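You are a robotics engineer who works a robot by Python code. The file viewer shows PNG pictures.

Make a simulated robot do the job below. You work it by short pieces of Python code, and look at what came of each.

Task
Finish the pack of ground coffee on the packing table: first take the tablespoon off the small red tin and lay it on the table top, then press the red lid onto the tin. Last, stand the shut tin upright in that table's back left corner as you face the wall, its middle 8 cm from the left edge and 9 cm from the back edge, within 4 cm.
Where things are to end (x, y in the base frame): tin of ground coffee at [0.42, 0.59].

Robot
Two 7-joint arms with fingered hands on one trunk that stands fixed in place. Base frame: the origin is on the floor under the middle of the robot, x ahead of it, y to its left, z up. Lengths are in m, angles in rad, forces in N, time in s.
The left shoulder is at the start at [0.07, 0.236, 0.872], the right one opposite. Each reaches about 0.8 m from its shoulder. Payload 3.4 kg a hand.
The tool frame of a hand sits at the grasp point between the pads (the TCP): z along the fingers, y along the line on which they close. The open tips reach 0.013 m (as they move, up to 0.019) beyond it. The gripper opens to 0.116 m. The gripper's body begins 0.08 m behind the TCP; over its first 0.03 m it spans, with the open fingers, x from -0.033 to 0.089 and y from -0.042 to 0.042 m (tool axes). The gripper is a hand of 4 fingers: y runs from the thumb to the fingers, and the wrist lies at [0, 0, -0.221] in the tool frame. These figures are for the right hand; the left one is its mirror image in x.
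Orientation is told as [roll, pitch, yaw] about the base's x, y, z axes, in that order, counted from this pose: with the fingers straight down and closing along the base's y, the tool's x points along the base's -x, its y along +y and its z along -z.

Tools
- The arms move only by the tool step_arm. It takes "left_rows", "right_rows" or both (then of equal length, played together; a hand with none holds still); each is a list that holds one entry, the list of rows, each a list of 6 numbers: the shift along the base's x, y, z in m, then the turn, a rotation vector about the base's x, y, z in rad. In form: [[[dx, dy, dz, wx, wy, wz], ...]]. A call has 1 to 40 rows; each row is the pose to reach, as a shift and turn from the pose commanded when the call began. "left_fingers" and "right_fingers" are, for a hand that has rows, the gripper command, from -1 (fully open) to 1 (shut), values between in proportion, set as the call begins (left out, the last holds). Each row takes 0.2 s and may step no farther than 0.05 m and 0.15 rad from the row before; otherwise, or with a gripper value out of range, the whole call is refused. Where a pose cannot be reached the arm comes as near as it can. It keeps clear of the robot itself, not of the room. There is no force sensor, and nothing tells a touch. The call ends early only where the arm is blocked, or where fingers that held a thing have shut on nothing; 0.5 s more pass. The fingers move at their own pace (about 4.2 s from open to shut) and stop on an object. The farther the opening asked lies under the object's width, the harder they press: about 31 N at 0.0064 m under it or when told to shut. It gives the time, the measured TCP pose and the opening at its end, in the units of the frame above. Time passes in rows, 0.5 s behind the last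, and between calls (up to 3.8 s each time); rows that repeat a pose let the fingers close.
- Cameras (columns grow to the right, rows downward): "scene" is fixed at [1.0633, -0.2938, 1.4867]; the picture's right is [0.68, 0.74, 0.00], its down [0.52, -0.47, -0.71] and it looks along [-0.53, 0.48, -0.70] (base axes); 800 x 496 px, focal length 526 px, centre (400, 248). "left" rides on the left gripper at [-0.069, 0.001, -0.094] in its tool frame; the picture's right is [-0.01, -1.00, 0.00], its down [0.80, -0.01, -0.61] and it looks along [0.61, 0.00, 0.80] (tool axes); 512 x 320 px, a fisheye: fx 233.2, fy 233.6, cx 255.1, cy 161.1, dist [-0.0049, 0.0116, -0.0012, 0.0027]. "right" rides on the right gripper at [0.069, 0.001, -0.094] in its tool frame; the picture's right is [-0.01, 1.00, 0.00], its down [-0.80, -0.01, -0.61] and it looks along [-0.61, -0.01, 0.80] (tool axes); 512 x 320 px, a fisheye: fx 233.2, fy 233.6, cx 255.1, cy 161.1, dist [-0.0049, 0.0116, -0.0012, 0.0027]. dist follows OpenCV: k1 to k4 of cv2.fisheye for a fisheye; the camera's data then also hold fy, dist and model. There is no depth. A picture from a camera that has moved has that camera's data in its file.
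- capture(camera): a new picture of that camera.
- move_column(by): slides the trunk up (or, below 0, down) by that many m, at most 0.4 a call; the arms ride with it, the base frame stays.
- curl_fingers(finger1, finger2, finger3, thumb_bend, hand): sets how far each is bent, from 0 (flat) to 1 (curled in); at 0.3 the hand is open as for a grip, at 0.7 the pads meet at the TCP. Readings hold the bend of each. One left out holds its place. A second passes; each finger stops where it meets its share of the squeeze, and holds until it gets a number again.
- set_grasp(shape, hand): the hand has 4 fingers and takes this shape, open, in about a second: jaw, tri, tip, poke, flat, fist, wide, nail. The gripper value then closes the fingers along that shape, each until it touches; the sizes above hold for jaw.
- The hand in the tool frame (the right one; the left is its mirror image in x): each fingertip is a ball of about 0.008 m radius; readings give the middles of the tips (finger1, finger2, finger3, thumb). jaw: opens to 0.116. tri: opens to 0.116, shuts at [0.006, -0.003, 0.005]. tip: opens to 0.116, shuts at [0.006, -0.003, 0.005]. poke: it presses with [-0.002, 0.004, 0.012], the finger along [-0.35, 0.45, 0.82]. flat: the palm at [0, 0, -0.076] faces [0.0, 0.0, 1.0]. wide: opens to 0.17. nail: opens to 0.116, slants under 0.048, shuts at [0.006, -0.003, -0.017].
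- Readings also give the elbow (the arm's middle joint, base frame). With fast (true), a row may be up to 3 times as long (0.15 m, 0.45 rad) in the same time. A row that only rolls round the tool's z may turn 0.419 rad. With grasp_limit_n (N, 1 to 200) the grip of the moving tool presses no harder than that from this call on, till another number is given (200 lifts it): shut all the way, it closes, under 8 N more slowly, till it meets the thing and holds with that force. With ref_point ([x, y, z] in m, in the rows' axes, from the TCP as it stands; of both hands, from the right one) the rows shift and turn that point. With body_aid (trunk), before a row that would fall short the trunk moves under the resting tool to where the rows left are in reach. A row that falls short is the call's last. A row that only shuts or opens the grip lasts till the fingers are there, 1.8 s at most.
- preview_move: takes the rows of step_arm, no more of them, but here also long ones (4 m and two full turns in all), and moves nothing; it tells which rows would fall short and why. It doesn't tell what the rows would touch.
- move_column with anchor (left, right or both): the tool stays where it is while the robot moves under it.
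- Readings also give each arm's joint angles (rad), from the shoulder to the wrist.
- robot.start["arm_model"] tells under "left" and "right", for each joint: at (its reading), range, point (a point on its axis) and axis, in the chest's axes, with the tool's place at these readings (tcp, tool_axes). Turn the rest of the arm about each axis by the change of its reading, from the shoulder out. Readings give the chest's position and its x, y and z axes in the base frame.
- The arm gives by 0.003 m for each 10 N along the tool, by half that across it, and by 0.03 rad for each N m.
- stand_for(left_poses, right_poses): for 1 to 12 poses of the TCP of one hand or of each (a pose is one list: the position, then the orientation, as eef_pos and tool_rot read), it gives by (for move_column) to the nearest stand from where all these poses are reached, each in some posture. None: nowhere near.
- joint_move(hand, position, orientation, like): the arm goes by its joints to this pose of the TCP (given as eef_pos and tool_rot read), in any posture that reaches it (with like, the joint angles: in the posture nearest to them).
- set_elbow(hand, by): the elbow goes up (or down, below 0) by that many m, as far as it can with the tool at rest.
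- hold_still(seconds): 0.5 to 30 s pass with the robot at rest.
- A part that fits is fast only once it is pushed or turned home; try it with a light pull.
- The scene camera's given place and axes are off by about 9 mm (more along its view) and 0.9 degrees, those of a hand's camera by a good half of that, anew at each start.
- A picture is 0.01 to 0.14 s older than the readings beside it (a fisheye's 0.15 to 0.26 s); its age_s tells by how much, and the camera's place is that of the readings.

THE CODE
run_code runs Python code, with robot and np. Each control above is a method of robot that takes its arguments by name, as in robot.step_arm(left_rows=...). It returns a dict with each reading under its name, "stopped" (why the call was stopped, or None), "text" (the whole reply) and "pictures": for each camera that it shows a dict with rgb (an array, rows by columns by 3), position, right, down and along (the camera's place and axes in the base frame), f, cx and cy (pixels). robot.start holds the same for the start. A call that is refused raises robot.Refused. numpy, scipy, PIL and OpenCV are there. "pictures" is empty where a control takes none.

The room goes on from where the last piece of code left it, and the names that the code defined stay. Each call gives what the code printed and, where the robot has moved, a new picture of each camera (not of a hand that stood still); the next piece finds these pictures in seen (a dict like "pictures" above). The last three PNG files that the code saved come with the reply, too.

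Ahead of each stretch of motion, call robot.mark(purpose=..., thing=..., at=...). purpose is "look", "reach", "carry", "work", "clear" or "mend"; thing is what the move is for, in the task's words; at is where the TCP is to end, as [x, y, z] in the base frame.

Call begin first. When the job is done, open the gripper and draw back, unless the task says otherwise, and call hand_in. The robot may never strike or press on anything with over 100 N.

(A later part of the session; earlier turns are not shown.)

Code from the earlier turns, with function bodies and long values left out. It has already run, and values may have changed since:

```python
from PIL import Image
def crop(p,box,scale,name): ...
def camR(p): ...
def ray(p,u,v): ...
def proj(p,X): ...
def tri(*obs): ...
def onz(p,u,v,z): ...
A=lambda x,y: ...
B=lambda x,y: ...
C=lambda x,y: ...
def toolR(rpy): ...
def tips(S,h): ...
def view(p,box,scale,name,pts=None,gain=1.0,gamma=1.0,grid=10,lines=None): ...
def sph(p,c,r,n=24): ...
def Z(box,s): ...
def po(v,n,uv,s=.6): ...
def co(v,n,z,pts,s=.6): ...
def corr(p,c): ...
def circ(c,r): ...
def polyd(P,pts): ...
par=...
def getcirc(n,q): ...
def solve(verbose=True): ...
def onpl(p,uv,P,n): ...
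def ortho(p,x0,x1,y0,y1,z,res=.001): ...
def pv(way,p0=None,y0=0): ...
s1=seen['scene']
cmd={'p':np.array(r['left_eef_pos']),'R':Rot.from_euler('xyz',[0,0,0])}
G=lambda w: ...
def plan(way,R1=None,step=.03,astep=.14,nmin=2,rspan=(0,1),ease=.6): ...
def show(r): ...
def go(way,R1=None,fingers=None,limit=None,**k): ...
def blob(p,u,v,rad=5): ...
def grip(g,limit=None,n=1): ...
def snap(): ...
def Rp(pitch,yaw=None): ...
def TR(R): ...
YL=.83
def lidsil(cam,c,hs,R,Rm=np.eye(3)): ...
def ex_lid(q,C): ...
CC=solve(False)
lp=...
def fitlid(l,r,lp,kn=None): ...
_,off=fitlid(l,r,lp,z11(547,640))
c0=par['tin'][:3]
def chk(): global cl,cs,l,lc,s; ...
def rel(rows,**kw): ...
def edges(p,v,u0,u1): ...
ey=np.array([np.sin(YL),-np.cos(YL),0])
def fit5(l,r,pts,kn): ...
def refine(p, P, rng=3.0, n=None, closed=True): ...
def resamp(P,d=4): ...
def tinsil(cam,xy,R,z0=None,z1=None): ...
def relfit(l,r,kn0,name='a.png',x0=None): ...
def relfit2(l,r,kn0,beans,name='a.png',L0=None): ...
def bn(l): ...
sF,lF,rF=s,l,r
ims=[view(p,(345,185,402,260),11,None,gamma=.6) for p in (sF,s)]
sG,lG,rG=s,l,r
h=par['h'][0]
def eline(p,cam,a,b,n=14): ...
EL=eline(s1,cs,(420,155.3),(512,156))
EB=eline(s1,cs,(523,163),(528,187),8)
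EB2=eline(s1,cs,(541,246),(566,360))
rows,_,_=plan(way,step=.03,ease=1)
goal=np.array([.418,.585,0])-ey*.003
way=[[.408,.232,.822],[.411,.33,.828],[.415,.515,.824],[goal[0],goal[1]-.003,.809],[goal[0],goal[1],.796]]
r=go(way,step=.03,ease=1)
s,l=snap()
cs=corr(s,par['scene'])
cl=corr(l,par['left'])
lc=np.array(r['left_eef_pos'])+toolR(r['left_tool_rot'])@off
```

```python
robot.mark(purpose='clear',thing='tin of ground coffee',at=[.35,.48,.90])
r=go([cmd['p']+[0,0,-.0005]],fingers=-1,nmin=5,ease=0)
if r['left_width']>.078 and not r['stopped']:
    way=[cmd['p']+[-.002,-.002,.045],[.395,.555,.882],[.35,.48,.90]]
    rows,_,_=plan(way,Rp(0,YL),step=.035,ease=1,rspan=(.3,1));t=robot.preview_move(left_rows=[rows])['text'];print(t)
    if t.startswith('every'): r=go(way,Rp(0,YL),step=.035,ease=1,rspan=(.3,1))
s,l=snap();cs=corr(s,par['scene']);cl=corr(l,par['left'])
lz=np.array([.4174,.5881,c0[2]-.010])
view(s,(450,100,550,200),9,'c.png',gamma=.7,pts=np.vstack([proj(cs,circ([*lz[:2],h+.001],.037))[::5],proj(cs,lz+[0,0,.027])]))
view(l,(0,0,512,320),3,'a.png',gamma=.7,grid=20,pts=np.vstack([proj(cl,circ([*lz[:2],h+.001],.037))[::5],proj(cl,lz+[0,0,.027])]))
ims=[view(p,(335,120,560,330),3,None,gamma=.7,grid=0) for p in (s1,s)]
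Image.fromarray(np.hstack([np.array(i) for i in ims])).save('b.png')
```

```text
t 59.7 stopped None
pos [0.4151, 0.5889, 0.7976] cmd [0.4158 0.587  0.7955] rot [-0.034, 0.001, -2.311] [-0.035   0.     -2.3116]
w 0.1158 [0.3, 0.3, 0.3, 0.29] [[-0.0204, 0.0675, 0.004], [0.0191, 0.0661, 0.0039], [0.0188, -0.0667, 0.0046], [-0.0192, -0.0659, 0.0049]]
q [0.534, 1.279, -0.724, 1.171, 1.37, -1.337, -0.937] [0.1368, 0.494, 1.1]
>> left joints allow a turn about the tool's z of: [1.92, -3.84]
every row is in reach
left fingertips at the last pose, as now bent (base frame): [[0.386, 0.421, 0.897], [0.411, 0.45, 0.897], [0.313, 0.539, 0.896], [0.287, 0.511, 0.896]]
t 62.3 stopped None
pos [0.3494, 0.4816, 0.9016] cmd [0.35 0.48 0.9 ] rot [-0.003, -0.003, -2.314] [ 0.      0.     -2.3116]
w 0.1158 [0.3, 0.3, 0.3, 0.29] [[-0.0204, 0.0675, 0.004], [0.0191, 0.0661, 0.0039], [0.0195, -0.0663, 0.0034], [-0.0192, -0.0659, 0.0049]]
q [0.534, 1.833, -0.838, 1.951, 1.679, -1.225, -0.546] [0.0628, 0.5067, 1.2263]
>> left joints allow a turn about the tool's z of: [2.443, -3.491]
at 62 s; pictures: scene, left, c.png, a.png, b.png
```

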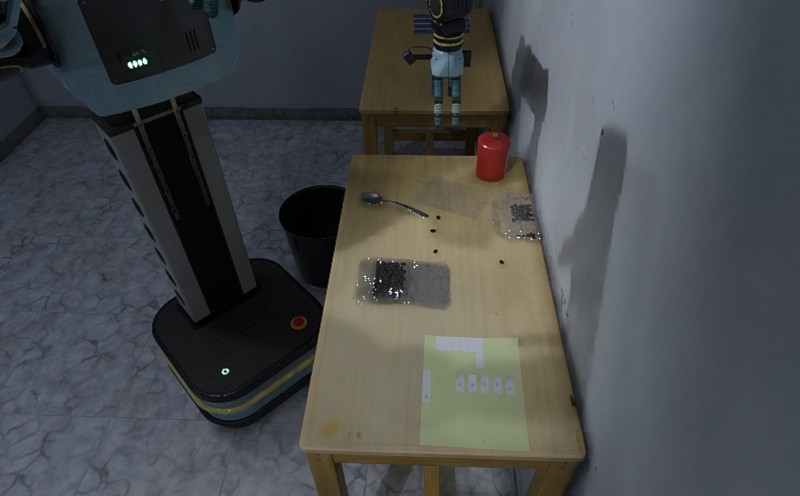

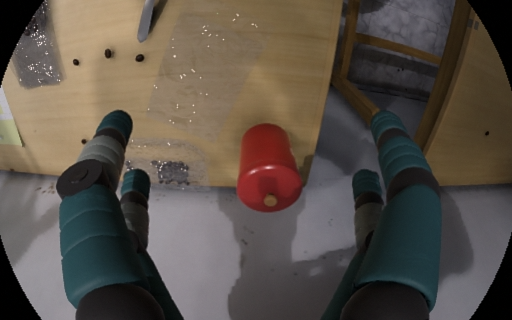

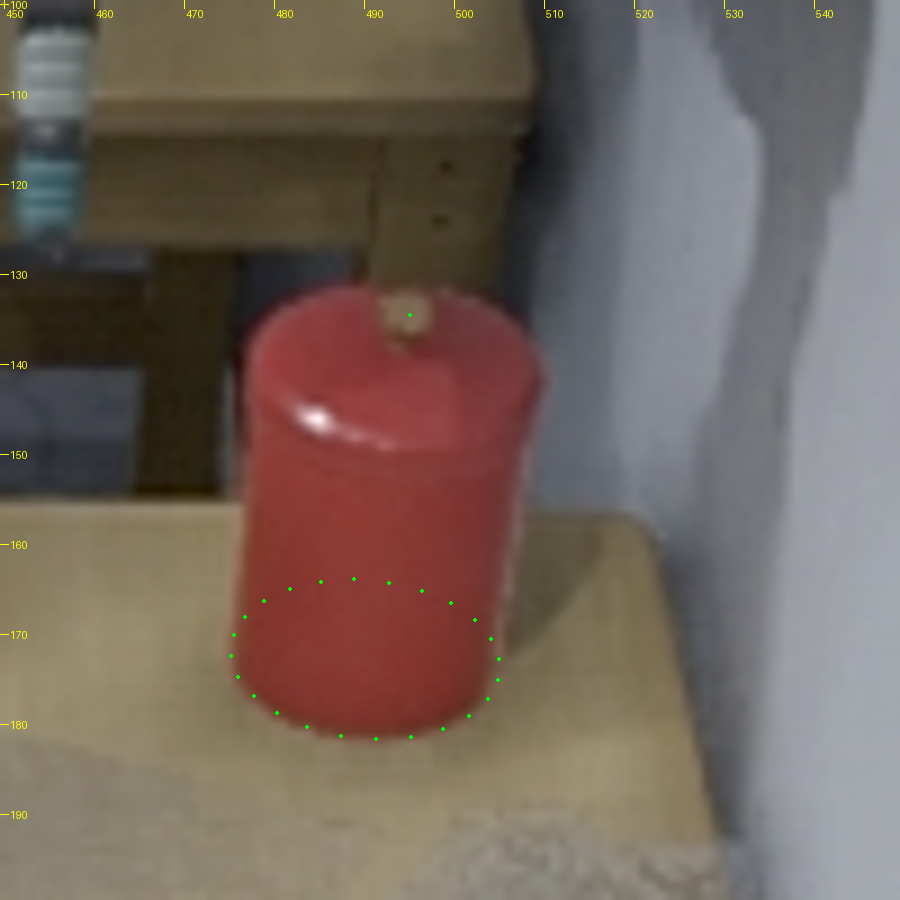

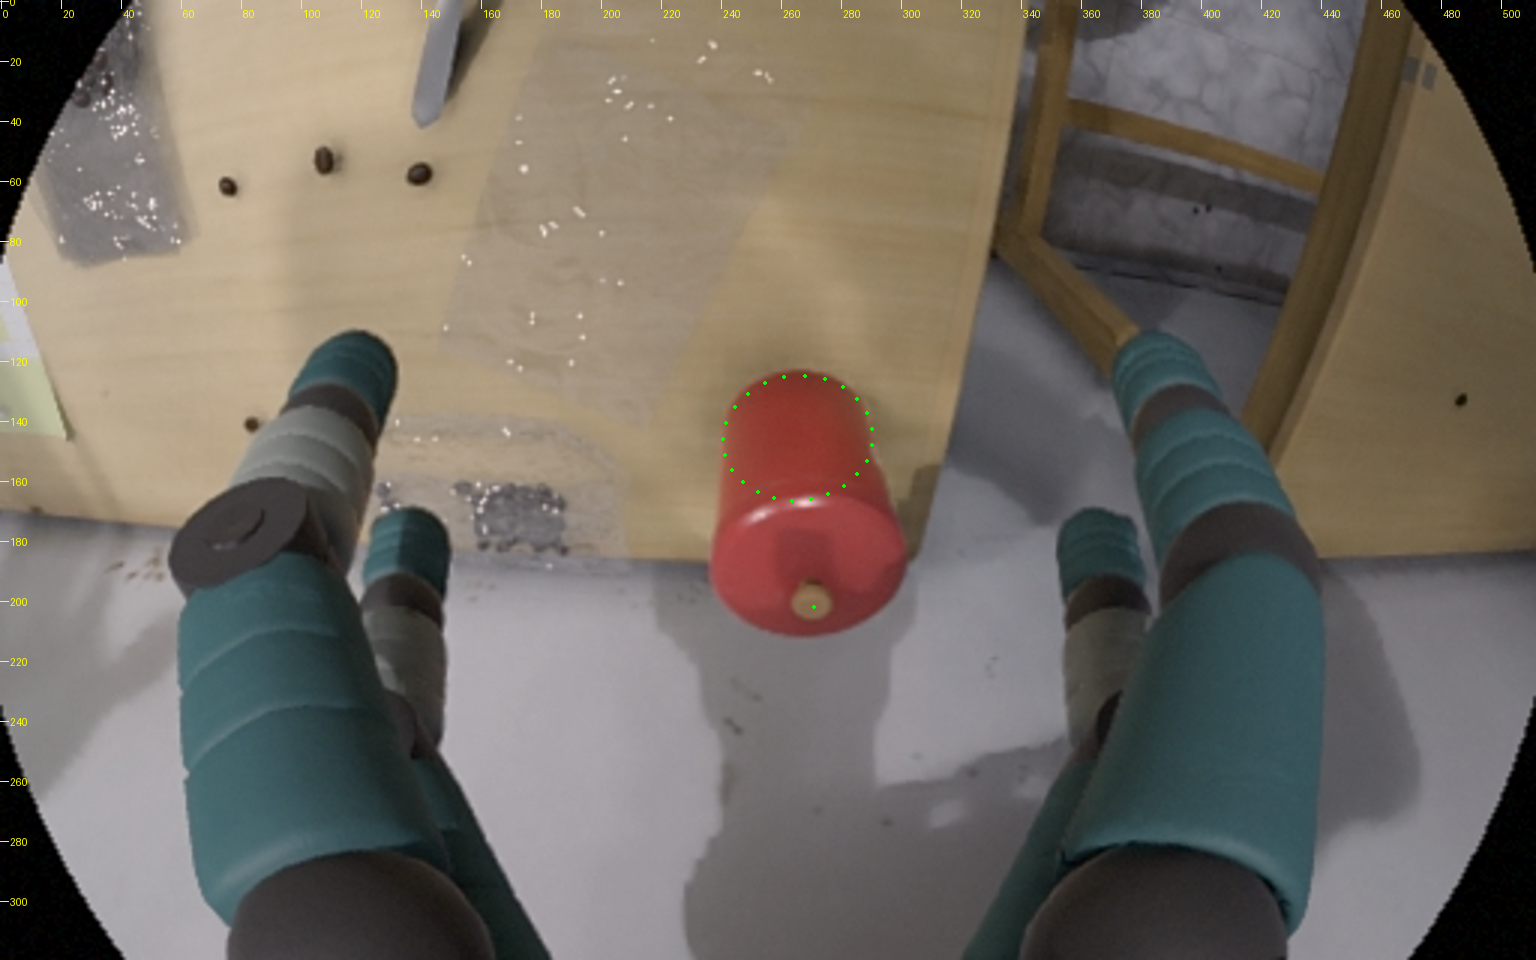

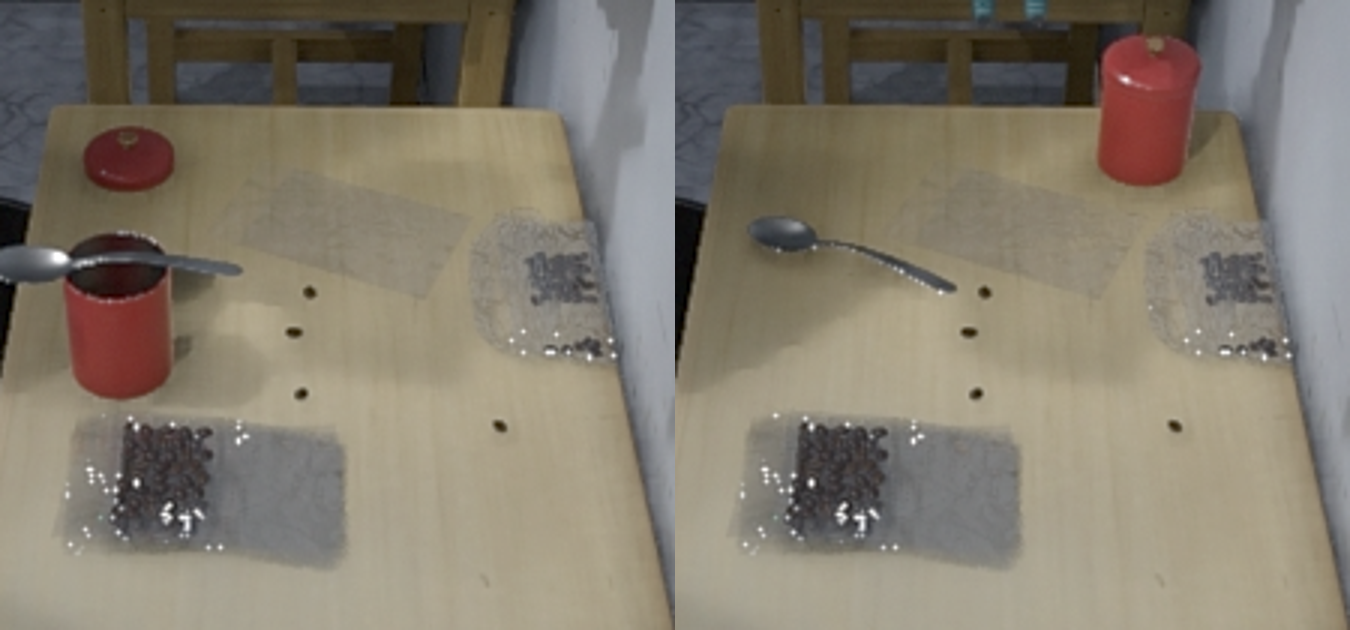

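Request:
hand_in()

```text
Handed in.
```

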